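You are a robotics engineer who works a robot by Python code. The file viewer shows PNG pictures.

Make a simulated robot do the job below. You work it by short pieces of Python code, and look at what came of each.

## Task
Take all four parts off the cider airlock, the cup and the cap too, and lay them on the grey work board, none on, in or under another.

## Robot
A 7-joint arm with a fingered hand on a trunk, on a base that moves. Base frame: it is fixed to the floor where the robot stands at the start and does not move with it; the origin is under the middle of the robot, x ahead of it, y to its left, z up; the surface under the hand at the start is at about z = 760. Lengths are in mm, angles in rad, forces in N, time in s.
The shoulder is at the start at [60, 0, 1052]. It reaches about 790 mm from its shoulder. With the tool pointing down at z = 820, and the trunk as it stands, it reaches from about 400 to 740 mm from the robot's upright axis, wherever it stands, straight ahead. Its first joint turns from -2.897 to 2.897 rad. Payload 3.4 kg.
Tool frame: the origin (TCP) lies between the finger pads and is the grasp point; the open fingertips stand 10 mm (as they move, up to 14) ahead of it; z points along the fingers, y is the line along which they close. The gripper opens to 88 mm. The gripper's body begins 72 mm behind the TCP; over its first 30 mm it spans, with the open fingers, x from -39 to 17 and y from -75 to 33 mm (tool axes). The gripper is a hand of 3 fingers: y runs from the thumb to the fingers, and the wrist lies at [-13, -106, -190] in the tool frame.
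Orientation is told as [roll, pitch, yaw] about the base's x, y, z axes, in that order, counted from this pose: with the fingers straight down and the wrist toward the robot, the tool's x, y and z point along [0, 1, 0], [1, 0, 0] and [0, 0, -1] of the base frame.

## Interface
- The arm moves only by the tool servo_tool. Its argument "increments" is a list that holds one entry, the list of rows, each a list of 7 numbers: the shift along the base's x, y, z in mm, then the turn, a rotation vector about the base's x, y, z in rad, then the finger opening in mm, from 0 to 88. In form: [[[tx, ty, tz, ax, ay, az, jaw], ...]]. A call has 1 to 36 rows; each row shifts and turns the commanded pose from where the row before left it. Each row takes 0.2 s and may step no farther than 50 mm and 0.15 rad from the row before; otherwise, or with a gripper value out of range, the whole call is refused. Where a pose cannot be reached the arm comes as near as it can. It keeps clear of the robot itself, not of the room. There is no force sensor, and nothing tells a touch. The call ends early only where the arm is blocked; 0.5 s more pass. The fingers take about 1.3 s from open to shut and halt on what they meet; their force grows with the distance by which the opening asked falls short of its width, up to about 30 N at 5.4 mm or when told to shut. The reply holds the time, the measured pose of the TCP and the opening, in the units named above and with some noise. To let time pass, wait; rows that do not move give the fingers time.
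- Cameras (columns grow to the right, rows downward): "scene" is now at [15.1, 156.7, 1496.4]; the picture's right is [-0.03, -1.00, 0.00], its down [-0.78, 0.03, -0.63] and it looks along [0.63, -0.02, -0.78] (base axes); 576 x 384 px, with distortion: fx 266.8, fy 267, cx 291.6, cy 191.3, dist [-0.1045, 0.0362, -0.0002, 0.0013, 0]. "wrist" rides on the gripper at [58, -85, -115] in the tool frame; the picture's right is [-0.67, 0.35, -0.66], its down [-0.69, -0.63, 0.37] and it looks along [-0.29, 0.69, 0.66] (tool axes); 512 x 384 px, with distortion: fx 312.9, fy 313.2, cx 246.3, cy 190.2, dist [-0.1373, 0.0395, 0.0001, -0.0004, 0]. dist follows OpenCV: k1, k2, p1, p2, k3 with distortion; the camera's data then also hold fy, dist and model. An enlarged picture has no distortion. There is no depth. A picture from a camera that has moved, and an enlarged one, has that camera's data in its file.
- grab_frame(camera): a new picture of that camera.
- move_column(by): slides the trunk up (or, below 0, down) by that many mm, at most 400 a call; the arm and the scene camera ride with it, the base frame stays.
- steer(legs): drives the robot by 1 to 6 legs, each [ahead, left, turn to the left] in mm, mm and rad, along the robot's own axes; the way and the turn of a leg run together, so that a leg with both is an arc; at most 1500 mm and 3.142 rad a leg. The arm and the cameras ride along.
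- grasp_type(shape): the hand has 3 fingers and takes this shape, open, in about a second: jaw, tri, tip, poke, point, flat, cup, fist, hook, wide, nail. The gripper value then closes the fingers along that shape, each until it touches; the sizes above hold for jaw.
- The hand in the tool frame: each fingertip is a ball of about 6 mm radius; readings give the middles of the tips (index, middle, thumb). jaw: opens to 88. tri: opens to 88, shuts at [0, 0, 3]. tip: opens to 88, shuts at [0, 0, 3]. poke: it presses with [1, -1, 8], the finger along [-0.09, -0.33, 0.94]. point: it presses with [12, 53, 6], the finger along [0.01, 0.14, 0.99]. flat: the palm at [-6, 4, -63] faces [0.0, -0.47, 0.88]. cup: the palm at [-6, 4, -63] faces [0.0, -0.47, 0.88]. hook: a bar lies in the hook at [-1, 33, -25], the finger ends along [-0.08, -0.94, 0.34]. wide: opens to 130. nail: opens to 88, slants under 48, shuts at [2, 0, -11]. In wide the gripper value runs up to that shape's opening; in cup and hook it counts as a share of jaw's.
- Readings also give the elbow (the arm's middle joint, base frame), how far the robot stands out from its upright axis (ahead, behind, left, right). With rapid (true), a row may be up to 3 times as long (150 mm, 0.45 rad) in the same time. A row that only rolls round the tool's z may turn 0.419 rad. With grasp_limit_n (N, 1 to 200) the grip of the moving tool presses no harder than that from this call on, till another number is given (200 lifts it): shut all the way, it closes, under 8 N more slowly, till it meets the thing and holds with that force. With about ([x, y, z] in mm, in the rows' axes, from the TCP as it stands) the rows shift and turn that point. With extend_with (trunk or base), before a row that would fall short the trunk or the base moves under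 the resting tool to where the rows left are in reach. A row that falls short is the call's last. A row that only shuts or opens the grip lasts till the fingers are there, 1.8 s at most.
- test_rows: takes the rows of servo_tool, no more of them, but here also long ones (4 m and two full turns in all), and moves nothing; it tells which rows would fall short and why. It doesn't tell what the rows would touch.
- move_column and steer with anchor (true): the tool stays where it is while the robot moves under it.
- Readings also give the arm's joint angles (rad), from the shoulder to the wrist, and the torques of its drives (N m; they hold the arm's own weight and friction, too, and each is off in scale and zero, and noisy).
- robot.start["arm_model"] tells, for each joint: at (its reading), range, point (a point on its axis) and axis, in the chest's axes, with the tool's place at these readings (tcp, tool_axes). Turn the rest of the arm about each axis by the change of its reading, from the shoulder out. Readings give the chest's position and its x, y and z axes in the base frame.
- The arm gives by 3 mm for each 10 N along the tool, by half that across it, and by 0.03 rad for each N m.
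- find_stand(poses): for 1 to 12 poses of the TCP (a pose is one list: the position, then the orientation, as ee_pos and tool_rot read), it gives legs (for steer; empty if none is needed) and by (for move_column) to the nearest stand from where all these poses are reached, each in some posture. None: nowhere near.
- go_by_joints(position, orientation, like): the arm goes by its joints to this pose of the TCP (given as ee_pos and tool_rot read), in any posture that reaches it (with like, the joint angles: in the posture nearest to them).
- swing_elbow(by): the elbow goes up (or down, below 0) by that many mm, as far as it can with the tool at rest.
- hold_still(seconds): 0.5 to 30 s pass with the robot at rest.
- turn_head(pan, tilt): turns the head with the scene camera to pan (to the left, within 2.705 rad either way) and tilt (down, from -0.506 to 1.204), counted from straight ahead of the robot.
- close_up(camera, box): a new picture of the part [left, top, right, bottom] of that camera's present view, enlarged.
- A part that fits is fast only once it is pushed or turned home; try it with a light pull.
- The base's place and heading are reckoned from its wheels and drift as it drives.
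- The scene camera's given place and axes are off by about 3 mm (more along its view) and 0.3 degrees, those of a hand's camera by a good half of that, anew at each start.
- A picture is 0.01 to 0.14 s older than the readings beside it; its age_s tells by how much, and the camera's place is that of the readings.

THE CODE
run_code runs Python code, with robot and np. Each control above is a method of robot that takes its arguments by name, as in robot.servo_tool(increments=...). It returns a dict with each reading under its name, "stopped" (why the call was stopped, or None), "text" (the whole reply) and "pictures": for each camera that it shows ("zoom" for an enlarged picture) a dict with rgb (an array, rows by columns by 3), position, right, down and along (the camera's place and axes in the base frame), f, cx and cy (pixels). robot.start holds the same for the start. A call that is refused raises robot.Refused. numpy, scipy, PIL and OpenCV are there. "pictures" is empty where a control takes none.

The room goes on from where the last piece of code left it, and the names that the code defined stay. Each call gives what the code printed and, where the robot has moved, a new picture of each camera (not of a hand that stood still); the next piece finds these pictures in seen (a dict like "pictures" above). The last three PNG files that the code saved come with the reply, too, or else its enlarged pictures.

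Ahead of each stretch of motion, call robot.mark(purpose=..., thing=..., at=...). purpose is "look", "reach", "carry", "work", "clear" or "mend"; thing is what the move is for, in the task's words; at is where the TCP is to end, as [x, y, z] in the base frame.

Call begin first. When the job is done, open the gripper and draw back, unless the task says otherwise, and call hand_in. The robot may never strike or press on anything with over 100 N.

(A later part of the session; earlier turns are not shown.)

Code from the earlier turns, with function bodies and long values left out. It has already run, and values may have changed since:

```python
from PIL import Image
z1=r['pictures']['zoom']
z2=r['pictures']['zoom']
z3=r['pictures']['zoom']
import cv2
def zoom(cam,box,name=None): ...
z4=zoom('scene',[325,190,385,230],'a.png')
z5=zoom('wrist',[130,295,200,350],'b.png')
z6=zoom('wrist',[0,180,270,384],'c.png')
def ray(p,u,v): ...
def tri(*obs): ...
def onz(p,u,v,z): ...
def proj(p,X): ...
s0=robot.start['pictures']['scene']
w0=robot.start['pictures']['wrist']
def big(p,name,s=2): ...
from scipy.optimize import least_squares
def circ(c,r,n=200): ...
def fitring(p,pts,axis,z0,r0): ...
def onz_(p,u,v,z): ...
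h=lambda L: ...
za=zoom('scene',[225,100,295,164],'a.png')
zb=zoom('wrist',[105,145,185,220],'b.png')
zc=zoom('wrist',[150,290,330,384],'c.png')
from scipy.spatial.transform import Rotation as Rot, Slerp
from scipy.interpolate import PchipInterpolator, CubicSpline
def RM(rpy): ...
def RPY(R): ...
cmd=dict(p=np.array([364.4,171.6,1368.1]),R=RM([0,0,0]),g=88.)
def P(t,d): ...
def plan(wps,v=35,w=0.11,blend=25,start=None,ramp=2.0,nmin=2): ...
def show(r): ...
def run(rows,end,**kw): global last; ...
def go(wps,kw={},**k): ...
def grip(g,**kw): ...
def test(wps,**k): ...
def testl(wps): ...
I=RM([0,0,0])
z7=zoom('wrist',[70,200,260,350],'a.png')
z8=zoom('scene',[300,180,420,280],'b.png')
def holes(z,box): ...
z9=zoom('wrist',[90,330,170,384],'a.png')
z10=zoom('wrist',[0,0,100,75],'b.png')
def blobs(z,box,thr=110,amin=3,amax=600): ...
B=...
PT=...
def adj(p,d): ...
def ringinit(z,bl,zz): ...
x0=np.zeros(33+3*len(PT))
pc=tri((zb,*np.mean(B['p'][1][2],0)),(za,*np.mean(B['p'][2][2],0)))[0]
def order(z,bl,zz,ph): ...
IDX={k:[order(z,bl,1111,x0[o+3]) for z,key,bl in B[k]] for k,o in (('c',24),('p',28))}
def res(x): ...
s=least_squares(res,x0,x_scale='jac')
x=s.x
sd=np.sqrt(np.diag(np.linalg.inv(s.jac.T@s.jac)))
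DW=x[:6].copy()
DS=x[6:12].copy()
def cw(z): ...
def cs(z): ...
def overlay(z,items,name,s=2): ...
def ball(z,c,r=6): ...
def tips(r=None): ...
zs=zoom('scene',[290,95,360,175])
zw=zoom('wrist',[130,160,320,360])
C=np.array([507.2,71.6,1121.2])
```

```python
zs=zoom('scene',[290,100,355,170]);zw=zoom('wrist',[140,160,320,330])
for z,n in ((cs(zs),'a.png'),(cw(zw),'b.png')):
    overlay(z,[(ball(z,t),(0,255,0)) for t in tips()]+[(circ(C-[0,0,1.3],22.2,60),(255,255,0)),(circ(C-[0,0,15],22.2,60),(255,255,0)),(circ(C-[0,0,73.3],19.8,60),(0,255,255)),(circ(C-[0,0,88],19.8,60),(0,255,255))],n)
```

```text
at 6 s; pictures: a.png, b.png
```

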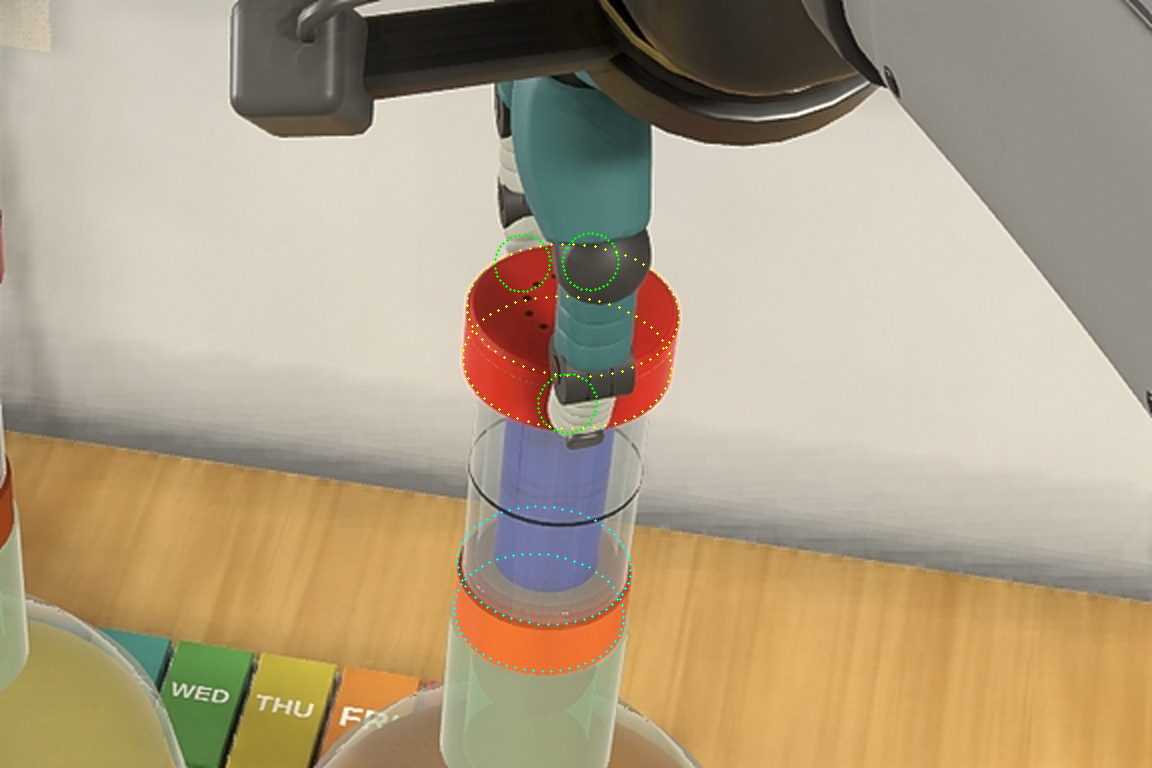

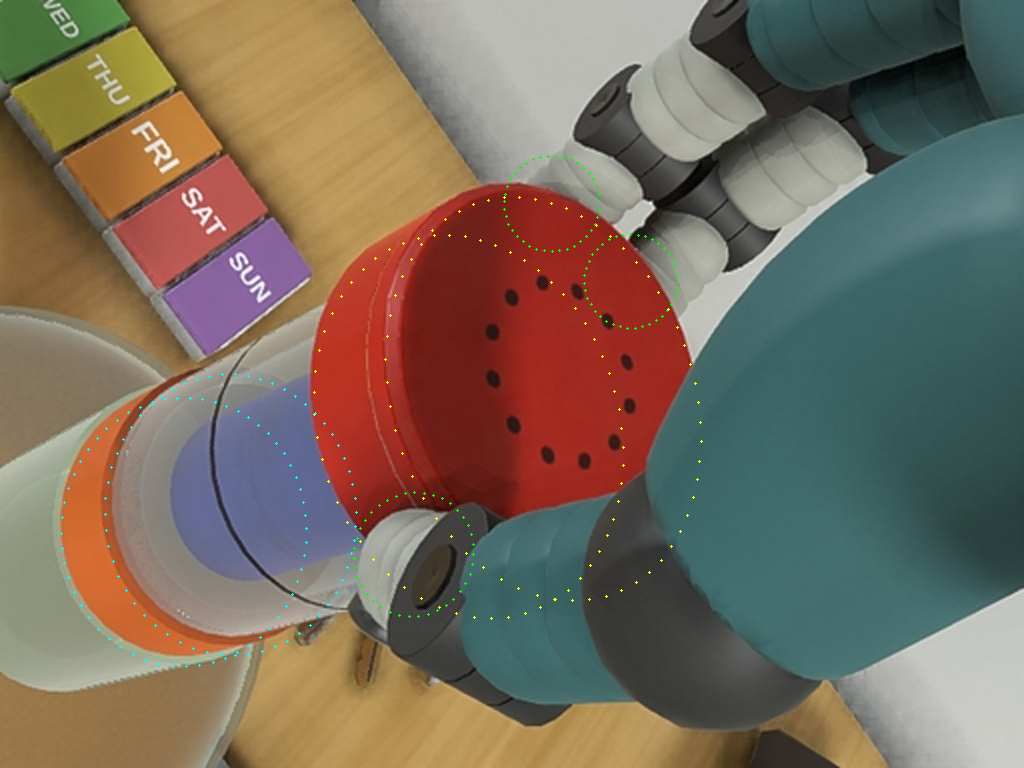

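```python
robot.mark(purpose='work',thing='cap of the cider airlock',at=[507.4,72.7,1146])
go([([507.4,72.7,1146],I,0)],v=6,ramp=1.5)
zs=zoom('scene',[290,95,355,170],'a.png');zw=zoom('wrist',[100,170,300,340],'b.png')
```

```text
{'stopped': None, 'time': 8.2, 'ee_pos': [508.3, 73.8, 1144.1], 'tool_rot': [-0.003, -0.002, 0.0], 'opening': 34.0, 'joint angles': [-0.25, 0.009, -0.077, 1.599, -0.133, 0.899, 0.222], 'joint torques': [0.5, -6.83, -0.13, -5.0, 0.0, -0.33, 0.12], 'elbow': [95.4, 6.1, 1311.8], 'chest position': [-0.8, 1.5, 1052.3], 'fingertips': [[4.9, 25.3, 3.4], [-10.0, 25.2, 3.3], [0.2, -23.7, 2.1]]}
at 8 s; pictures: scene, wrist, a.png, b.png
```

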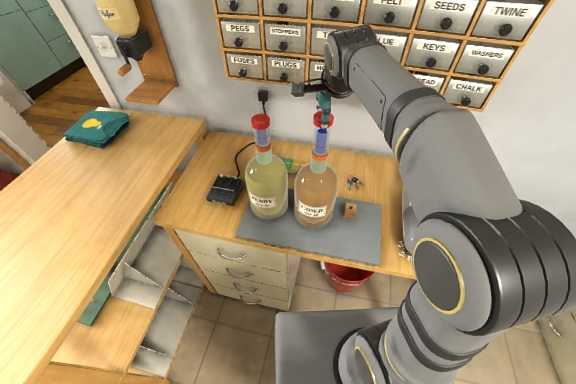

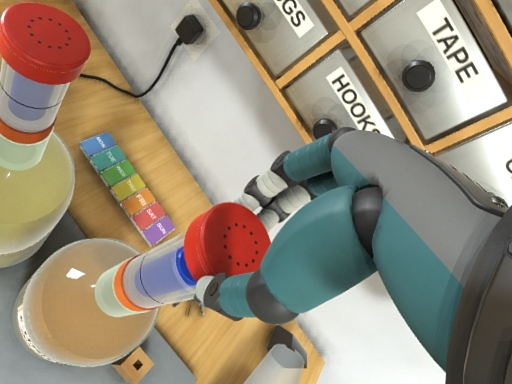

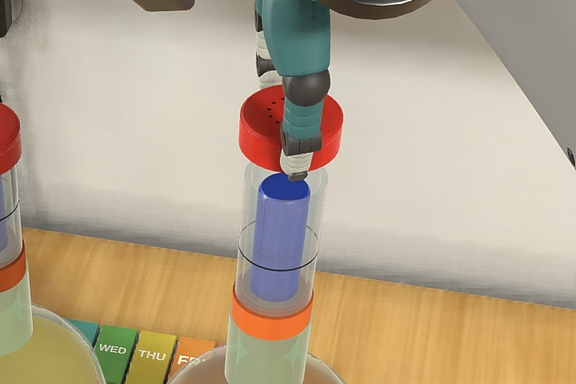

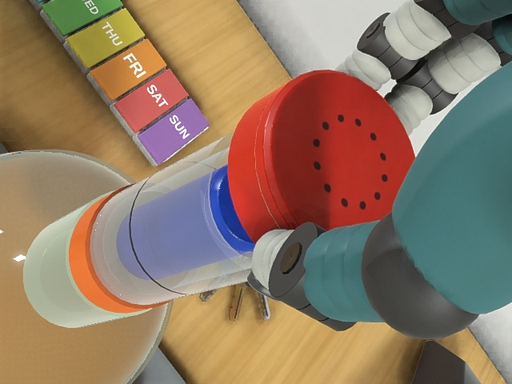

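```python
zs=zoom('scene',[295,118,347,170]);big(zs,'a.png')
zv=zoom('scene',[340,170,460,280],'b.png')
zw=zoom('wrist',[110,230,220,320]);big(zw,'c.png')
ZB=776
z8c=cs(z8)
BR,FR,F2=onz(z8c,363,93,ZB),onz(z8c,358,320,ZB),onz(z8c,0,247,ZB);print(BR,FR,F2,onz(cs(z1),111,324,ZB))
print('jug bottom',fitring(cs(z8),[(37,140),(60,166),(108,180),(150,173),(175,152)],C[:2],780,60))
print('vac',[onz(cw(zc),u,v,zz) for u,v,zz in [(115,380,800),(170,290,800),(215,228,800),(290,355,880),(305,145,800),(360,145,800)]])
```

```text
[ 534.2 -162.8  776. ] [ 321.8 -106.6  776. ] [391.5 165.3 776. ] [430.9 316.6 776. ]
jug bottom (array([793.7,  67.6]), array([-1.4, -0. , -0.5,  1.2,  0.8]))
vac [array([ 391. , -189.5,  800. ]), array([ 464.9, -204.6,  800. ]), array([ 527.3, -223.6,  800. ]), array([ 455.6, -281.5,  880. ]), array([ 646.6, -288.3,  800. ]), array([ 688.3, -357.9,  800. ])]
at 8 s; pictures: a.png, b.png, c.png
```

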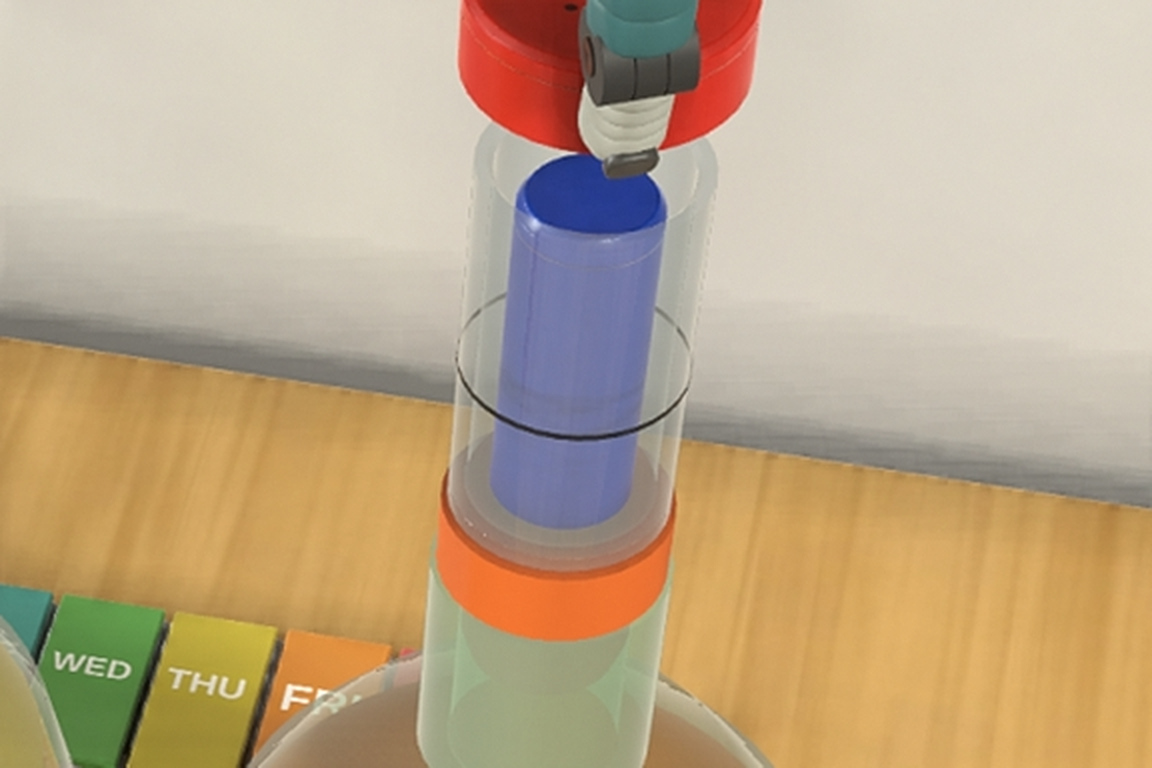

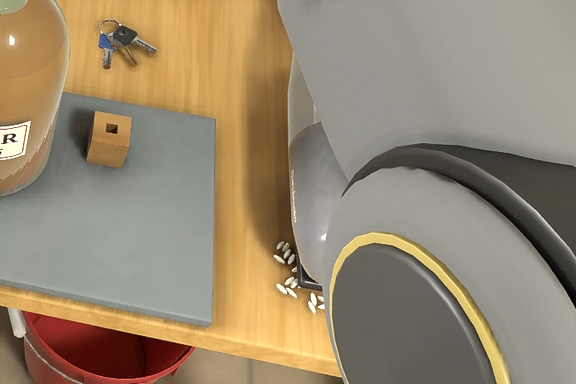

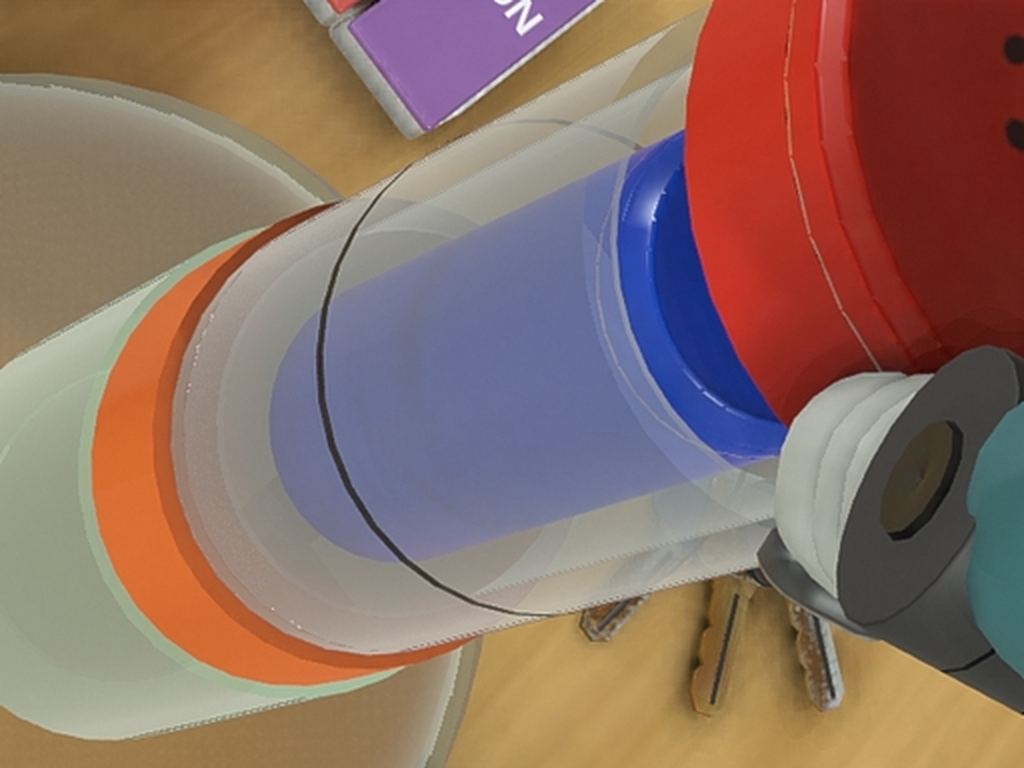

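```python
zsc=cs(zs);zwc=cw(zw);AX=C[:2].copy()
print('rim in',fitring(zsc,h([(495,170),(520,212),(590,234),(665,217),(697,175)]),AX,1115,16))
print('cup top',fitring(zsc,h([(525,190),(550,163),(590,154),(660,197)]),AX,1110,10), onz(zsc,295.5,96.5,1110))
print('cup bot',fitring(zsc,h([(491,485),(515,517),(560,528),(605,517),(629,490)]),AX,1050,12))
print('bung top',fitring(zsc,h([(441,497),(470,547),(555,579),(635,560),(676,503)]),AX,1050,20))
print('bung bot',fitring(zsc,h([(437,562),(470,612),(553,641),(630,620),(668,572)]),AX,1033,20))
print('W rim in',fitring(zwc,h([(640,150),(618,230),(630,330),(670,410),(740,458)]),AX,1115,16))
print('W rim out',fitring(zwc,h([(610,130),(583,220),(597,330),(650,430),(730,495)]),AX,1115,19))
print('W cup top',fitring(zwc,h([(668,180),(651,250),(668,330),(715,395),(760,420)]),AX,1110,10))
def Bd(u,d): return FR[:2]+u*np.array([0.25,0.968])+d*np.array([0.968,-0.25])
qc=Bd(43,168);print(qc)
Yc=RM([0,0,-0.25])
test([([505,60,1160],I,0),([qc[0],qc[1]+15,1130],Yc,0),([qc[0],qc[1],1000],Yc,0),([qc[0],qc[1],810],Yc,0)],v=42,blend=50)
```

```text
rim in (array([1115.3,   15.8]), array([-0.3,  0.3,  0.1, -0.3,  0.3]))
cup top (array([1110. ,   10.6]), array([-0.2, -0.3,  0.2,  0.4])) [ 508.    71.4 1110. ]
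cup bot (array([1050.5,   11.8]), array([-0.2,  0.3, -0. , -0.2,  0.2]))
bung top (array([1046.8,   19.9]), array([-0.2, -0.1,  0.3, -0.2,  0.3]))
bung bot (array([1032.6,   20. ]), array([-0.4, -0.3,  0.4, -0.2,  0.4]))
W rim in (array([1113.1,   14.3]), array([ 0.4,  0.2, -0. ,  0. , -0.6]))
W rim out (array([1114.4,   17.2]), array([ 0.4,  0.5,  0.1, -0.3, -0.6]))
W cup top (array([1111.9,   10.9]), array([ 0.6,  0.4, -0.1, -0.4, -0.6]))
[ 495.174 -106.976]
14 every row is in reach
fingertips at the last pose, as now bent (base frame): [[521.0, -108.0, 806.0], [518.0, -123.0, 806.0], [473.0, -101.0, 807.0]]
at 8 s; pictures: scene, wrist
```

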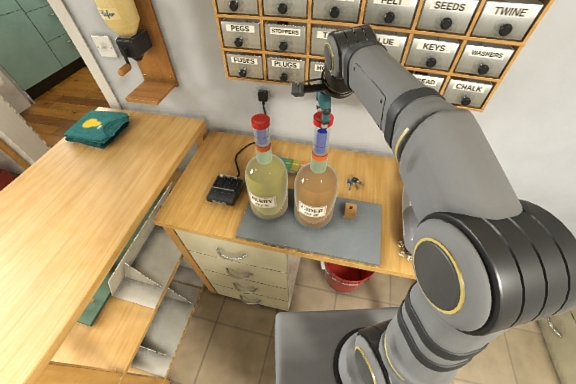

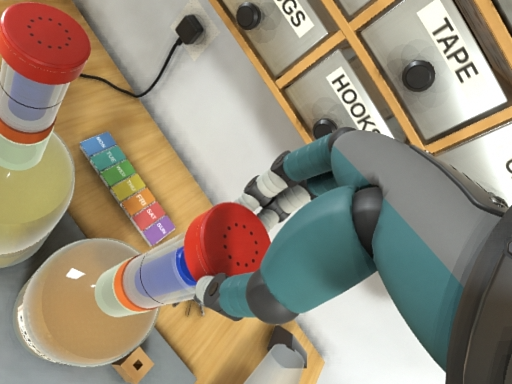

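```python
robot.mark(purpose='carry',thing='cap of the cider airlock',at=[qc[0],qc[1],785])
go([([500,-40,1146],I,0),([qc[0],qc[1],1030],I,0),([qc[0],qc[1],808],I,0)],v=42,blend=60,ramp=2.5)
zA=zoom('wrist',[60,170,300,384],'a.png');zB=zoom('scene',[335,185,405,245],'b.png')
w2=seen['wrist'];r2=last
```

```text
{'stopped': None, 'time': 11.5, 'ee_pos': [496.1, -106.9, 807.8], 'tool_rot': [-0.001, 0.0, 0.0], 'opening': 33.7, 'joint angles': [0.353, 0.574, 0.005, 2.058, 2.044, 0.229, -2.337], 'joint torques': [0.11, -9.46, -0.13, -3.09, 0.15, 0.43, 0.1], 'elbow': [220.0, -57.9, 1252.8], 'chest position': [-0.6, 1.2, 1052.2], 'fingertips': [[4.9, 25.3, 3.4], [-10.0, 24.1, 3.5], [0.2, -23.7, 2.1]]}
at 12 s; pictures: scene, wrist, a.png, b.png
```

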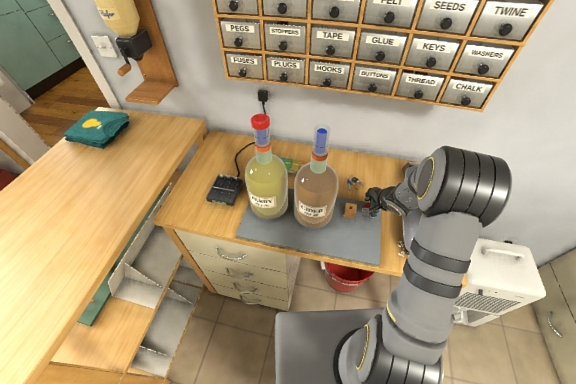

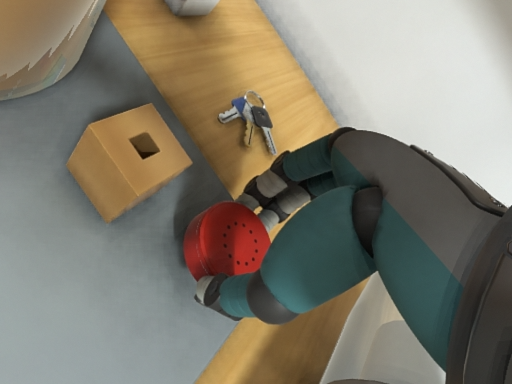

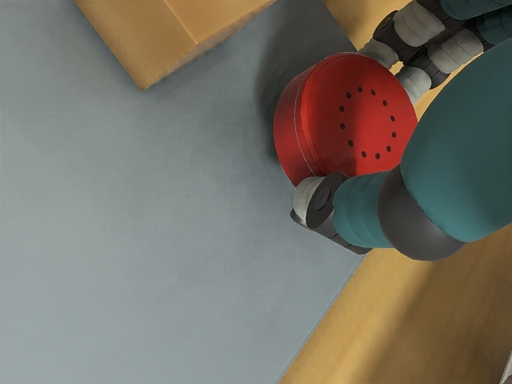

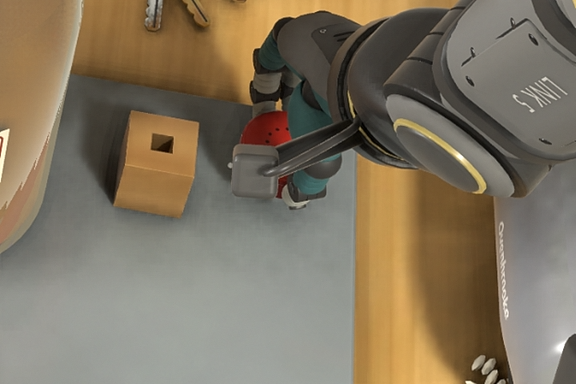

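```python
zC=zoom('wrist',[55,90,215,230]);big(zC,'a.png')
zD=zoom('scene',[335,195,370,225]);big(zD,'b.png')
```

```text
at 12 s; pictures: a.png, b.png
```

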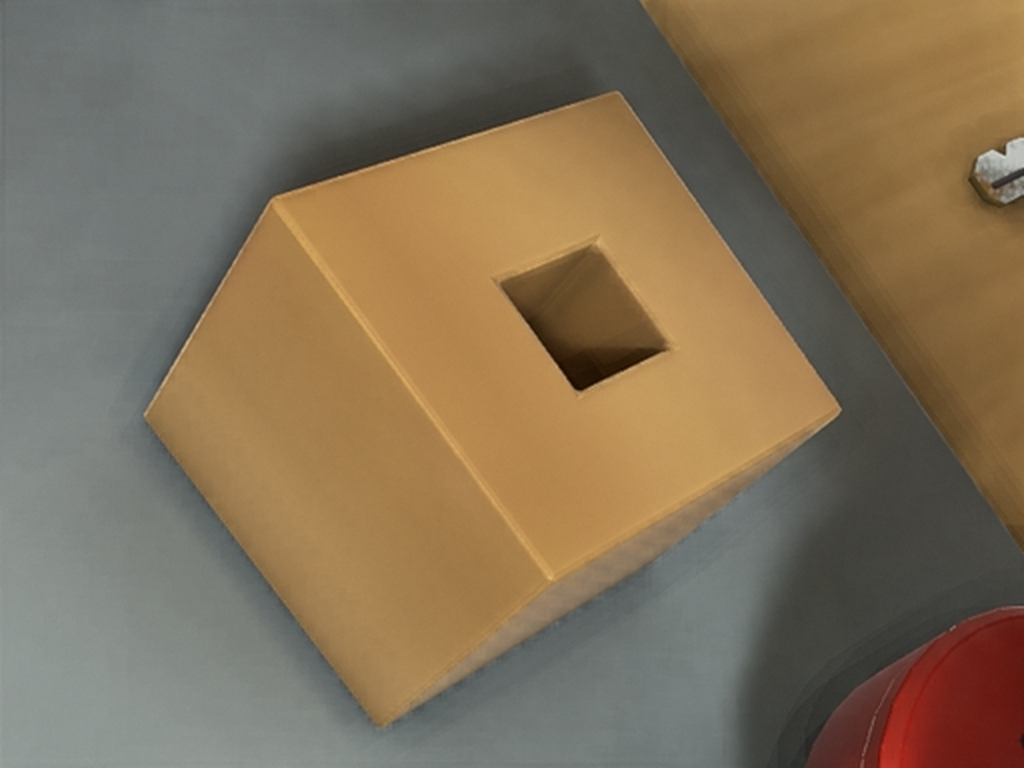

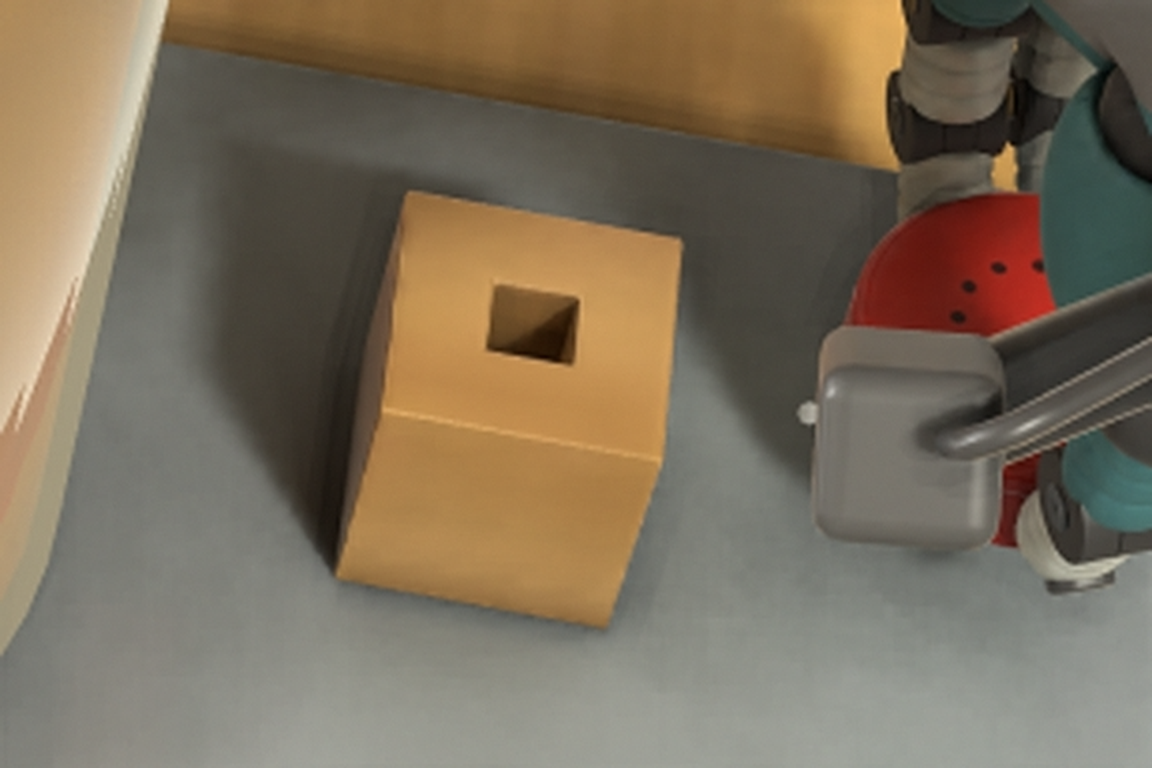

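```python
cwp=h([(619,90),(843,410),(272,198),(551,583),(144,414),(384,729)]);csp=h([(407,190),(683,239),(382,409),(661,461),(335,578),(608,630)])
w0p=[(290,111),(346,185),(220,184),(278,261),(173,193),(226,266)];w1p=[(290,144),(381,260),(164,281),None,None,None]
def blockpts(q):
    cx,cy,zb_,hh,a,th=q;e1=np.array([np.cos(th),np.sin(th)]);e2=np.array([-np.sin(th),np.cos(th)]);c=np.array([cx,cy])
    f=lambda i,j,z:np.r_[c+a*(i*e1+j*e2),z]
    return np.array([f(1,1,zb_+hh),f(1,-1,zb_+hh),f(-1,1,zb_+hh),f(-1,-1,zb_+hh),f(-1,1,zb_),f(-1,-1,zb_)])
def res2(y):
    x=y[:33];n2=y[33:39];q=y[39:45];ns=y[45:51]
    dw,ds,n0,n1=x[:6],x[6:12],x[12:18],x[18:24];D={'w0':dw+n0,'w1':dw+n1,'s':ds}
    out=[dw[:3]/[1.2,1.2,2],dw[3:]/0.002,ds[:3]/[2,2,4],ds[3:]/0.0035]
    for n in (n0,n1,n2,ns): out+=[n[:3]/.5,n[3:]/.001]
    for k,o in (('c',24),('p',28)):
        c=x[o:o+3];ph=x[o+3];t=ph+np.arange(12)*np.pi/6
        X=c+x[32]*np.stack([np.cos(t),np.sin(t),0*t],1)
        for (z,key,bl),ix in zip(B[k],IDX[k]):
            out.append(((proj(adj(z,D[key]),X)[ix]-np.array(bl))/0.5).ravel())
    X=blockpts(q)
    out.append(((proj(adj(zC,dw+n2),X)-cwp)/1.2).ravel());out.append(((proj(adj(zD,ds+ns),X)-csp)/1.2).ravel())
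    out.append(((proj(adj(z5,dw+n0),X)-w0p)/1.2).ravel());out.append(((proj(adj(z9,dw+n1),X[:3])-w1p[:3])/1.2).ravel())
    return np.concatenate(out)
y0=np.r_[x[:33],np.zeros(6),[498,-45.5,776,37,17,-0.25],np.zeros(6)]
s=least_squares(res2,y0,x_scale='jac');y=s.x;sd=np.sqrt(np.diag(np.linalg.inv(s.jac.T@s.jac)))
print(s.cost,y[:6],y[6:12]);print('cider',y[24:28],sd[24:27],y[32]);print('block',y[39:45],sd[39:45])
```

```text
24.79367338736846 [-0.2627  0.7422 -0.2664 -0.0005 -0.0027  0.0016] [-0.9163 -1.9896  1.0047  0.0036 -0.0017 -0.0031]
cider [ 507.5826   72.1199 1121.7464   -0.2532] [1.5795 1.2086 1.5892] 9.916996390505233
block [498.9769 -45.0119 778.1814  37.0704  16.9829  -0.2522] [1.5837 1.2575 1.733  0.2991 0.069  0.0031]
at 12 s; pictures: none, as the robot has not moved
```

```python
DW=y[:6].copy();DS=y[6:12].copy();ZB=778.2;C=y[24:27].copy();AX=C[:2].copy()
go([([qc[0],qc[1],786.2],I,0)],v=7,ramp=2)
zA=zoom('wrist',[160,170,320,330],'a.png')
H=blobs(cw(zA),[200,120,330,280]);print(len(H))
```

```text
{'stopped': None, 'time': 13.7, 'ee_pos': [495.8, -106.9, 786.7], 'tool_rot': [0.0, -0.002, -0.002], 'opening': 33.1, 'joint angles': [0.272, 0.644, -0.082, 2.042, 2.176, 0.295, -2.44], 'joint torques': [-0.32, -8.35, -0.11, -1.76, 0.07, 0.31, 0.07], 'elbow': [236.1, -51.9, 1238.1], 'chest position': [-0.8, 1.2, 1052.3], 'fingertips': [[4.9, 25.3, 3.4], [-8.5, 24.4, 2.6], [0.2, -23.7, 2.1]]}
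15
at 14 s; pictures: scene, wrist, a.png
```

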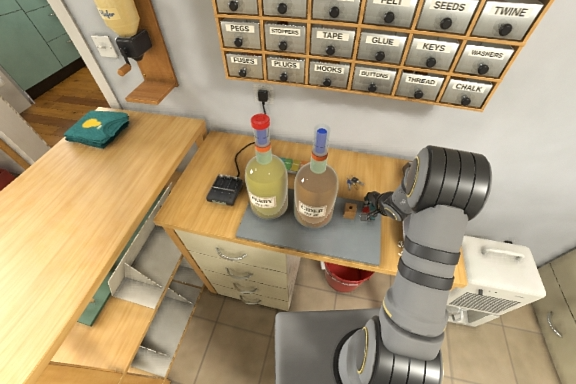

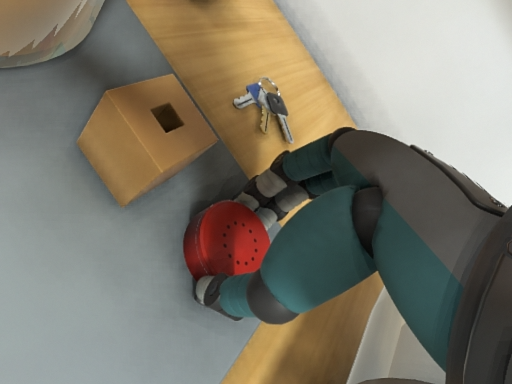

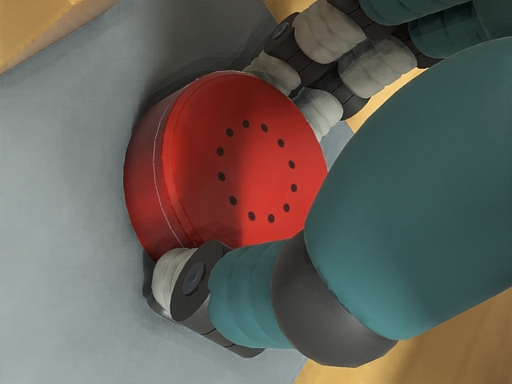

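```python
z8c=cs(z8);BR,FR,F2=onz(z8c,363,93,ZB),onz(z8c,358,320,ZB),onz(z8c,0,247,ZB);print(BR,FR,F2)
EU=np.array([0.25,0.968]);ED=np.array([0.968,-0.25])
def UD(p): q=np.array(p)[:2]-FR[:2];return np.round([q@EU,q@ED],0)
zvc=cs(zv)
print('vac',[UD(onz(zvc,u,v,zz)) for u,v,zz in [(298,268,772),(300,285,772),(322,292,772),(290,180,820),(289,100,820),(305,270,820)]])
print('vac w',[UD(onz(cw(zc),u,v,zz)) for u,v,zz in [(115,380,820),(170,290,820),(215,228,820),(290,355,890),(270,310,890)]])
print('red btn',tri((cw(zc),290,355),(cw(zc),290,355))[0] if 0 else '')
AM=robot.start['arm_model'];Q0=np.array(AM['at']);PTS=np.array(AM['point']);AXS=np.array(AM['axis']);AXS/=np.linalg.norm(AXS,axis=1)[:,None];RNG=np.array(AM['range'])
CH=np.array([-0.8,1.4,1052.3]);TA=np.array(AM['tool_axes']).T
def FK(q,ch=None):
    R=np.eye(3);t=np.zeros(3);pts=[];axs=[]
    for i in range(7):
        pts.append(R@PTS[i]+t);axs.append(R@AXS[i])
        Ri=Rot.from_rotvec(AXS[i]*(q[i]-Q0[i])).as_matrix();t=t+R@(PTS[i]-Ri@PTS[i]);R=R@Ri
    ch=CH if ch is None else ch
    return R@np.array(AM['tcp'])+t+ch,R@TA,np.array(pts)+ch,np.array(axs)
print(FK(last['joint angles'])[:3])
def IK(p,R,q0,ch=None,w=0.5):
    def f(q):
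        a,b,_,_=FK(q,ch);return np.r_[a-p,200*Rot.from_matrix(b@R.T).as_rotvec(),w*(q-q0)]
    s=least_squares(f,np.clip(q0,RNG[:,0]+.021,RNG[:,1]-.021),bounds=(RNG[:,0]+.02,RNG[:,1]-.02));return s.x,np.linalg.norm(s.fun[:6])
D=np.pi/180
qn=np.array([-0.25,0,-0.08,1.7,-0.14,0.8,0.24])
for yaw in (45,60,75,90,105):
    q,e=IK(np.r_[AX,1070],RM([-110*D,0,yaw*D]),qn+[0,0,0,0,0,0,0]);print(yaw,q.round(2),round(e,1),FK(q)[2][[3,5]].round())
for yaw in (0,-15,-30,-45):
    q,e=IK(np.r_[Bd(70,65),825],RM([70*D,0,yaw*D]),np.array([0.5,0.5,0,2.1,0,0.8,0]));print(yaw,q.round(2),round(e,1),FK(q)[2][[3,5]].round())
```

```text
[ 534.6 -161.4  778.2] [ 322.6 -105.6  778.2] [391.7 165.5 778.2]
vac [array([-76.,  72.]), array([-77.,  55.]), array([-96.,  53.]), array([-56., 131.]), array([-59., 223.]), array([-65.,  43.])]
vac w [array([-52.,  82.]), array([-49., 155.]), array([-51., 218.]), array([-129.,  168.]), array([-93., 178.])]
red btn 
(array([ 496.5266, -106.4519,  787.3708]), array([[ 0.0001,  1.    ,  0.0034],
       [ 1.    , -0.0001,  0.0008],
       [ 0.0008,  0.0034, -1.    ]]), array([[  59.7   ,    0.7   ,  899.1   ],
       [  59.8093,    0.5756, 1052.6   ],
       [ 104.9759,  -12.0875, 1115.1398],
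       [ 236.0244,  -51.6719, 1240.2277],
       [ 305.1626,  -79.7485, 1166.2505],
       [ 389.912 , -119.2198,  976.8031],
       [ 432.3076, -119.2121,  921.0264]]))
45 [-0.53  0.33 -0.06  2.39 -2.57  1.49  1.14] 0.0 [[ 162.   58. 1287.]
 [ 303.  126. 1017.]]
60 [-0.59  0.28 -0.29  2.5   0.17 -1.47 -1.77] 0.0 [[ 152.   50. 1293.]
 [ 296.   72. 1017.]]
75 [-0.33  0.27 -0.26  2.51 -0.3  -1.52 -1.61] 0.0 [[ 160.   25. 1294.]
 [ 304.   17. 1017.]]
90 [-0.09  0.33 -0.22  2.42 -0.73 -1.6  -1.46] 0.0 [[ 175.    3. 1289.]
 [ 325.  -34. 1017.]]
105 [ 0.12  0.42 -0.15  2.25 -1.08 -1.69 -1.32] 0.0 [[ 195.  -20. 1277.]
 [ 359.  -78. 1017.]]
0 [ 1.62  1.33  0.84  1.96  0.49  0.73 -1.08] 0.0 [[  71. -259. 1093.]
 [ 297. -237.  878.]]
-15 [ 1.21  0.97  0.36  2.17  1.48  1.   -1.72] 0.0 [[ 153. -213. 1174.]
 [ 253. -203.  878.]]
-30 [ 0.87  0.89  0.07  2.36  1.98  1.28 -1.91] 0.0 [[ 206. -169. 1190.]
 [ 220. -159.  878.]]
-45 [ 0.66  0.9  -0.01  2.5   2.4   1.49 -1.97] 0.0 [[ 239. -137. 1187.]
 [ 199. -108.  878.]]
at 14 s; pictures: none, as the robot has not moved
```

```python
a_=20*D;mT=np.array([-np.cos(a_),0,np.sin(a_)])
PERRY=y[28:30].copy();BLK=y[39:41].copy();CAP=np.array([495.,-108])
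def handpts(g,body=False):
    t=g/2+6;k=max(t+8,41) if g<70 else 54
    S=[(5,t,3,6.5),(-9,t,3,6.5),(0,-t,2,7.5),(7,t+6,-12,7.5),(-11,t+6,-12,7.5),(10,k,-35,9),(-14,k,-35,9),(10,25,-68,11),(-14,25,-68,11),
       (0,-t-7,-14,9),(0,-max(t+10,38),-42,11),(0,-42,-70,16)]
    for xx in (-31,9):
        for yy,zz in ((25,-80),(-20,-80),(-67,-80),(10,-98),(-67,-98)): S.append((xx,yy,zz,8))
    S+=[(-13,-45,-108,38),(-13,-64,-134,45),(-13,-106,-190,55),(62,-92,-122,24),(30,-85,-135,15)]
    if body:
        for l in (-20,0,26): S.append((*(l*mT),19))
        for l in (-40,-65): S.append((*(l*mT),5))
    return np.array(S,float)
def jugd(X,c,top):
    r=np.hypot(X[:,0]-c[0],X[:,1]-c[1]);z=X[:,2]
    d1=np.where(z<925,r-68,np.hypot(r,z-925)-68);d2=np.hypot(np.maximum(r-22,0),np.maximum(z-top,0));return np.minimum(d1,d2)
def boxd(X,u0,u1,d0,d1,zt):
    q=X[:,:2]-FR[:2];u=q@EU;d=q@ED
    return np.sqrt(np.maximum(0,np.maximum(u0-u,u-u1))**2+np.maximum(0,np.maximum(d0-d,d-d1))**2+np.maximum(0,X[:,2]-zt)**2)
def clear(p,R,g,body=False,top=1047):
    S=handpts(g,body);X=p+S[:,:3]@R.T;r=S[:,3];n=len(handpts(g))
    bu,bd=UD(BLK)
    return dict(jug=(jugd(X,AX,top)-r).min(),perry=(jugd(X,PERRY,1122)-r).min(),blk=(boxd(X,bu-17,bu+17,bd-17,bd+17,816)-r).min(),cap=(boxd(X,20,66,145,191,794)-r).min(),
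                vac=(boxd(X,-170,-50,40,420,890)-r).min(),brd=(boxd(X,-300,600,-15,400,ZB)-r)[:n].min())
def pourpose(M,th,psi,c0=np.zeros(3),L=45,m=None,s=22,hmin=4):
    R=RM([th+np.pi/2-np.pi/2-a_,0,psi]);mw=R@(mT if m is None else m)
    hd=np.array([np.sin(psi),-np.cos(psi),0]);dn=-np.sin(th)*hd-np.cos(th)*np.array([0,0,1.])
    lead=R@c0+(L+s)*mw+14*dn;lip=R@c0+L*mw+19*dn
    p=np.r_[M,ZB]-lead;p[2]=max(p[2],ZB+hmin-lip[2]);return p,R
for (u,d),p0,p1 in [((100,80),55,-25),((85,80),45,-25),((85,70),40,-25),((75,90),45,-40),((70,70),30,-25)]:
    q=np.array([0.2,0.5,0,2.3,-1,-0.8,0.]);out=[]
    for th in (0,15,30,45,60,75,90):
        psi=(p0+(p1-p0)*th/90-14.5)*D
        p,R=pourpose(Bd(u,d),th*D,psi);c=clear(p,R,39,True);q,e=IK(p,R,q);w_=FK(q)[2][5]
        out.append([th,*c.values(),np.linalg.norm(w_-[60,0,1052]),np.linalg.norm(w_[:2]-[60,0]),e,*q*10])
    print((u,d),p0,p1,list(c));print(np.array(out).round().astype(int))
```

```text
(100, 80) 55 -25 ['jug', 'perry', 'blk', 'cap', 'vac', 'brd']
[[  0  20 132  74  95 134  12 238 228  16   1   4   1  25  -5  -5  -4]
 [ 15   2 121  64  89 124  24 247 242   0   3   3   3  25  -6  -3   0]
 [ 30 -10 127  52  81 104  35 269 265   0   7   4   5  24 -10  -3   6]
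 [ 45   4 128  37  71  76  44 277 273   0   8   4   5  24 -12  -4  10]
 [ 60  13 147  33  63  45  50 272 263   0   9   5   5  24 -12  -6  11]
 [ 75  35 176  34  57  28  53 259 236   0  10   6   4  25 -10  -8  11]
 [ 90  57 199  41  58  32  51 248 195   0  11   9   4  25  -9 -11  10]]
(85, 80) 45 -25 ['jug', 'perry', 'blk', 'cap', 'vac', 'brd']
[[  0  16 132  69  87 136  12 238 228  14   0   4   0  25  -1  -5  -5]
 [ 15   1 129  59  80 122  24 246 241   0   3   3   2  25  -4  -3  -1]
 [ 30   0 132  41  71  98  35 264 261   0   8   4   6  24  -7  -2   3]
 [ 45  13 138  33  62  68  44 271 267   0  12   6   9  24  -8  -2   5]
 [ 60  23 161  32  56  38  50 268 258   0  15   8  10  24  -9  -3   7]
 [ 75  48 191  34  54  21  53 259 236   0  16  10   9  25 -10  -5   7]
 [ 90  71 213  46  57  17  51 253 200   0  17  12   8  25 -11  -7   7]]
(85, 70) 40 -25 ['jug', 'perry', 'blk', 'cap', 'vac', 'brd']
[[  0  17 131  76  94 147  12 238 228  17  -1   4   0  25   2  -5  -6]
 [ 15   4 130  63  87 130  24 238 233   0   3   3   2  25  -1  -4  -2]
 [ 30   4 132  48  78 103  35 253 249   0   8   4   6  25  -5  -3   2]
 [ 45  18 139  41  70  73  44 258 253   0  12   5   9  25  -7  -3   5]
 [ 60  28 163  40  63  44  50 255 245   0  15   7   9  25  -9  -3   6]
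 [ 75  52 193  43  61  30  53 248 224   0  16   9   9  25 -10  -5   7]
 [ 90  75 215  54  65  19  51 246 191   0  18  12   7  25 -11  -7   7]]
(75, 90) 45 -40 ['jug', 'perry', 'blk', 'cap', 'vac', 'brd']
[[  0  15 138  59  73 123  12 238 228   9   0   4   0  25  -2  -5  -5]
 [ 15  -2 135  44  65 113  24 254 250   0   3   3   2  25  -4  -3   0]
 [ 30   5 130  27  56  93  35 271 268   0   7   4   5  24  -6  -3   4]
 [ 45   4 141  22  48  66  44 273 268   0  10   5   7  24  -8  -3   7]
 [ 60  24 168  22  43  40  50 259 249   0  11   6   7  25  -7  -5   8]
 [ 75  54 199  33  44  28  53 239 214   0  12   7   6  25  -7  -8   8]
 [ 90  76 218  43  50  24  51 237 174   7  13  10   6  25  -7 -12   8]]
(70, 70) 30 -25 ['jug', 'perry', 'blk', 'cap', 'vac', 'brd']
[[  0  12 135  66  85 136  12 238 228   9  -2   4  -1  25   4  -5  -7]
 [ 15   6 138  50  77 126  24 241 235   0   1   3   1  25   1  -4  -2]
 [ 30  16 137  42  69  97  35 250 246   0   7   3   5  25  -4  -3   2]
 [ 45  21 151  39  63  66  44 253 249   0  11   5   7  25  -7  -3   6]
 [ 60  38 177  40  59  38  50 252 241   0  13   6   8  25  -9  -5   8]
 [ 75  66 207  47  60  19  53 249 224   0  15   8   7  25 -11  -7   9]
 [ 90  89 230  61  65   6  51 251 199   0  16  10   6  25 -12  -9   9]]
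at 14 s; pictures: none, as the robot has not moved
```

```python
def rowsposes(rows,start=None):
    s=start or cmd;p=np.array(s['p'],float);R=s['R'];out=[]
    for r in rows:
        p=p+r[:3];R=Rot.from_rotvec(r[3:6]).as_matrix()@R;out.append((p,R,r[6]))
    return out
def audit(rows,body=False,top=1047,start=None,step=2):
    out=[]
    for i,(p,R,g) in enumerate(rowsposes(rows,start)):
        if i%step==0 or i==len(rows)-1:
            c=clear(p,R,max(g,39),body,top);w_=p+R@[-13,-106,-190];out.append([i,*p,*c.values(),np.linalg.norm(w_-[60,0,1052])])
    print('i p',list(c),'wdist');print(np.array(out).round().astype(int))
YP=112*D;RP=RM([-110*D,0,YP]);hP=np.array([np.sin(YP),-np.cos(YP),0]);print(hP)
GP=np.r_[AX,1072];PRE=GP-48*hP
Rmid=Slerp([0,1],Rot.from_matrix([I,RP]))
wpsA=[([qc[0],qc[1],850],I,62),([510,-110,980],Rmid(0.5).as_matrix(),68),([470,10,1065],Rmid(0.95).as_matrix(),74),(PRE,RP,74)]
rowsA,endA=plan(wpsA,v=35,w=0.135,blend=50);print(len(rowsA));audit(rowsA,top=1115)
print(robot.test_rows(increments=[rowsA])['text'])
M=Bd(65,122);PS=75.5*D
seq=[([qc[0],qc[1],850],I),([510,-110,980],Rmid(0.5).as_matrix()),(PRE,RP),(GP,RP),(GP+[0,0,65],RP),([430,-50,1080],RM([-90*D,0,100*D]))]
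p,R=pourpose(M,0,PS);seq+=[(p+[0,0,80],RM([-35*D,0,PS])),(p,R)]
for th,s_ in ((25,22),(50,22),(30,45),(12,70)):
    seq.append(pourpose(M,th*D,PS,s=s_));print(th,seq[-1][0].round(),{k:round(v) for k,v in clear(*seq[-1],39,True).items()})
testl(seq)
```

```text
[0.9272 0.3746 0.    ]
23
i p ['jug', 'perry', 'blk', 'cap', 'vac', 'brd'] wdist
[[   0  495 -107  795   65  204   30   -6   29    7  357]
 [   2  496 -107  849   72  208   45   46   51   60  349]
 [   4  499 -108  880   81  223   71   69   65   85  318]
 [   6  502 -108  907   76  218   92   91   62  107  296]
 [   8  505 -109  935   75  214  114  115   64  131  283]
 [  10  508 -109  963   79  215  138  140   71  150  282]
 [  12  506  -98  987   77  208  156  164   56  143  282]
 [  14  497  -71 1008   66  191  160  163   52  137  279]
 [  16  487  -42 1028   45  174  152  156   54  138  283]
 [  18  478  -14 1048   27  163  147  154   65  147  293]
 [  20  468   21 1066   22  146  146  161   75  163  302]
 [  22  463   54 1072   33  123  146  167   85  170  297]]
would fall short: row 15, 16, 17, 18, 19, 20, 21, 22, 23 (row 15: joint 5, 7 at its end (1 is at the shoulder); short by 13.0 mm and 0.105 rad; another posture of the arm reaches the last pose; with extend_with the robot looks for a place from which the rows are in reach)
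fingertips at the last pose, as now bent (base frame): [[459.0, 79.0, 1068.0], [455.0, 77.0, 1081.0], [475.0, 33.0, 1072.0]]
25 [404. -59. 819.] {'jug': 46, 'perry': 188, 'blk': 34, 'cap': 37, 'vac': 35, 'brd': 31}
50 [426. -65. 839.] {'jug': 36, 'perry': 184, 'blk': 20, 'cap': 27, 'vac': 32, 'brd': 47}
30 [388. -55. 835.] {'jug': 52, 'perry': 191, 'blk': 50, 'cap': 58, 'vac': 44, 'brd': 46}
12 [351. -46. 816.] {'jug': 83, 'perry': 207, 'blk': 84, 'cap': 89, 'vac': 41, 'brd': 27}
would fall short: row 3, 4, 5, 6, 7 (row 3: joint 5, 7 at its end (1 is at the shoulder); short by 155.0 mm and 0.995 rad; another posture of the arm reaches the last pose; with extend_with the robot looks for a place from which the rows are in reach)
fingertips at the last pose, as now bent (base frame): [[353.0, -20.0, 811.0], [366.0, -24.0, 813.0], [346.0, -69.0, 813.0]]
at 14 s; pictures: scene, wrist
```

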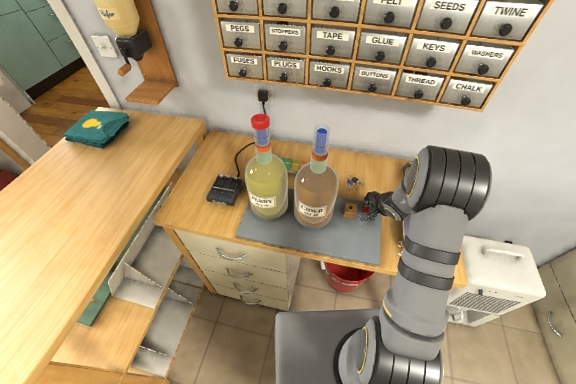

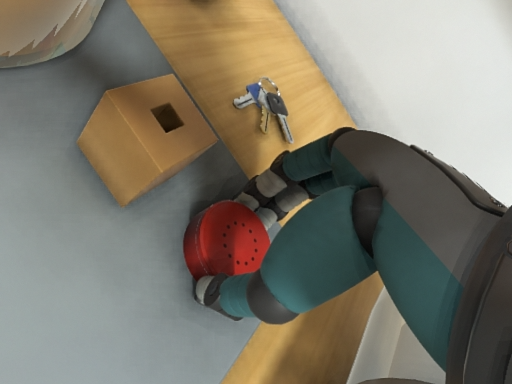

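```python
qnow=np.array(last['joint angles'])
qpre,e=IK(PRE,RP,np.array([0.2,0.35,-0.1,2.3,-1.1,-1.7,-1.3]));print(qpre.round(2),e)
for zl in (870,950,1030):
    q=qnow.copy()
    for zz in np.arange(790,zl+1,10): q,e=IK(np.r_[qc,zz],I,q,w=np.array([1,1,1,1,.3,.3,.3]))
    print(zl,q.round(2));out=[]
    for t in np.linspace(0,1,11):
        p,R,pts,_=FK(q+(qpre-q)*t);c=clear(p,R,70,False,1115);out.append([*p,*c.values(),*RPY(R)/D])
    print(np.array(out).round().astype(int))
```

```text
[ 0.24  0.38 -0.15  2.31 -1.31 -1.81 -1.31] 0.00042472622949203285
870 [ 0.27  0.39 -0.08  2.08  1.34  0.24 -1.6 ]
[[ 495 -107  870   79  212   61   68   67   82    0    0    0]
 [ 479 -157  863   96  233   88   58   19   71  -17    4    3]
 [ 478 -202  876  119  259  121   88   -8   82  -34    6    7]
 [ 492 -232  904  140  271  149  125   -2  109  -50    6   12]
 [ 517 -239  940  140  272  157  150   34  142  -64    5   20]
 [ 543 -222  977  137  272  162  151   39  147  -77    4   31]
 [ 563 -181 1010  116  255  162  152   46  154  -88    3   44]
 [ 569 -123 1035   86  215  158  153   58  161  -97    3   59]
 [ 554  -58 1053   41  163  151  155   74  167 -104    3   75]
 [ 518    4 1064   -8  130  145  160   87  169 -108    2   93]
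 [ 463   54 1072   31  124  146  167   85  170 -110    0  112]]
950 [ 0.24  0.19 -0.12  2.03  0.67  0.37 -0.91]
[[ 495 -107  950  103  239  132  147   93  162    0    0    0]
 [ 501 -154  945  118  246  146  144   54  155  -17   -2    4]
 [ 513 -189  953  124  259  174  162   51  163  -33   -4   10]
 [ 531 -205  971  135  274  184  186   69  181  -48   -5   19]
 [ 551 -202  994  144  278  179  183   87  188  -61   -4   30]
 [ 568 -178 1015  128  260  175  176   79  183  -74   -3   42]
 [ 576 -139 1032  104  231  170  171   77  179  -84   -1   55]
 [ 571  -88 1045   77  187  163  166   79  177  -92    0   68]
 [ 550  -34 1055   18  147  154  163   87  175  -99    2   83]
 [ 513   16 1063   -8  126  147  163   93  172 -105    2   97]
 [ 463   54 1072   31  124  146  167   85  170 -110    0  112]]
1030 [ 0.23  0.07 -0.12  1.91  0.4   0.59 -0.62]
[[ 495 -107 1030  116  252  209  227  153  242    0    0    0]
 [ 510 -153 1019  126  268  213  215  122  228  -16   -4    4]
 [ 528 -185 1020  144  276  229  221  116  228  -32   -7   11]
 [ 547 -200 1028  152  284  230  234  124  236  -47   -7   21]
 [ 566 -195 1039  153  291  215  223  130  233  -60   -6   32]
 [ 580 -171 1049  139  268  203  207  113  218  -72   -4   44]
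 [ 585 -131 1056  111  235  190  194  102  206  -83   -1   57]
 [ 577  -82 1059   73  189  177  182   96  195  -91    1   71]
 [ 553  -29 1061   15  147  162  173   96  185  -98    2   85]
 [ 514   18 1064   -8  126  150  167   99  176 -104    2   98]
 [ 463   54 1072   31  124  146  167   85  170 -110    0  112]]
at 14 s; pictures: none, as the robot has not moved
```

```python
print('knobs',UD(tri((cs(s0),284,77),(cw(w0),231,139))[0]),tri((cs(s0),284,77),(cw(w0),231,139)),tri((cs(s0),226,78),(cw(w0),172,63)))
def IKpos(p,qw,q0):
    def f(a):
        q=np.r_[a,qw];pp,_,pts,_=FK(q);return np.r_[pp-p,3*(a[2]+0.12),0.05*(a-q0[:4])]
    s=least_squares(f,np.clip(q0[:4],RNG[:4,0]+.03,RNG[:4,1]-.03),bounds=(RNG[:4,0]+.02,RNG[:4,1]-.02));return np.r_[s.x,qw]
def mk(zl,via,n=14):
    q=qnow.copy()
    for zz in np.arange(790,zl+1,10): q,e=IK(np.r_[qc,zz],I,q,w=np.array([1,1,1,1,.3,.3,.3]))
    qa=q.copy();pp=np.array([np.r_[qc,zl]]+via+[PRE]);tt=np.r_[0,np.cumsum(np.linalg.norm(np.diff(pp,axis=0),axis=1))];cs_=PchipInterpolator(tt/tt[-1],pp)
    w=[(np.r_[qc,zl],I,64)]
    for t in np.linspace(0,1,n+1)[1:]:
        q=IKpos(cs_(t),qa[4:]+(qpre[4:]-qa[4:])*t,q);p,R,_,_=FK(q);w.append((cs_(t),R if t<1 else RP,64+10*t))
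    return w
for zl,via in [(930,[[490,-105,1010],[455,-30,1065]]),(980,[[490,-100,1040],[455,-30,1068]]),(900,[[490,-110,1000],[455,-30,1065]])]:
    wA=mk(zl,via);rowsA,endA=plan(wA,v=35,w=0.135,blend=20);print(zl,len(rowsA))
    print(robot.test_rows(increments=[rowsA])['text'])
audit(rowsA,top=1115)
```

```text
knobs [346. 288.] (array([ 687.8,  158. , 1150.1]), [0.6, 0.6]) (array([ 751.4,  323.7, 1119.5]), [1.6, 1.6])
930 27
would fall short: row 16, 17, 18, 19, 20, 21, 22, 23 (row 16: joint 4 at its end (1 is at the shoulder); short by 15.0 mm and 0.14 rad; another posture of the arm reaches the last pose; with extend_with the robot looks for a place from which the rows are in reach)
fingertips at the last pose, as now bent (base frame): [[459.0, 79.0, 1067.0], [455.0, 76.0, 1081.0], [475.0, 33.0, 1072.0]]
980 28
would fall short: row 17, 18, 19, 20, 21, 22, 23, 24 (row 17: joint 4 at its end (1 is at the shoulder); short by 10.0 mm and 0.105 rad; another posture of the arm reaches the last pose; with extend_with the robot looks for a place from which the rows are in reach)
fingertips at the last pose, as now bent (base frame): [[459.0, 79.0, 1067.0], [455.0, 77.0, 1080.0], [474.0, 33.0, 1072.0]]
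900 27
would fall short: row 15, 16, 17, 18, 19, 20, 21, 22, 23 (row 15: joint 4 at its end (1 is at the shoulder); short by 3.0 mm and 0.017 rad; another posture of the arm reaches the last pose; with extend_with the robot looks for a place from which the rows are in reach)
fingertips at the last pose, as now bent (base frame): [[459.0, 79.0, 1067.0], [455.0, 76.0, 1081.0], [475.0, 33.0, 1072.0]]
i p ['jug', 'perry', 'blk', 'cap', 'vac', 'brd'] wdist
[[   0  495 -107  795   65  204   30   -6   29    7  357]
 [   2  495 -107  854   73  209   45   50   55   66  350]
 [   4  495 -107  908   93  218   92  105   74  120  347]
 [   6  495 -109  933   85  217  114  128   76  143  330]
 [   8  494 -110  957   80  215  137  151   85  167  308]
 [  10  492 -110  981   79  211  159  175   99  190  284]
 [  12  489 -109 1003   80  210  180  197  116  206  259]
 [  14  481  -98 1025   77  203  200  220  134  199  230]
 [  16  468  -74 1045   63  191  219  240  128  196  202]
 [  18  458  -45 1060   47  175  222  236  120  192  189]
 [  20  455  -16 1067   33  162  207  221  108  185  200]
 [  22  457   15 1070   21  150  184  199  102  178  230]
 [  24  461   42 1072   27  130  158  177   96  172  273]
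 [  26  463   54 1072   33  123  146  167   85  170  297]]
at 14 s; pictures: scene, wrist
```

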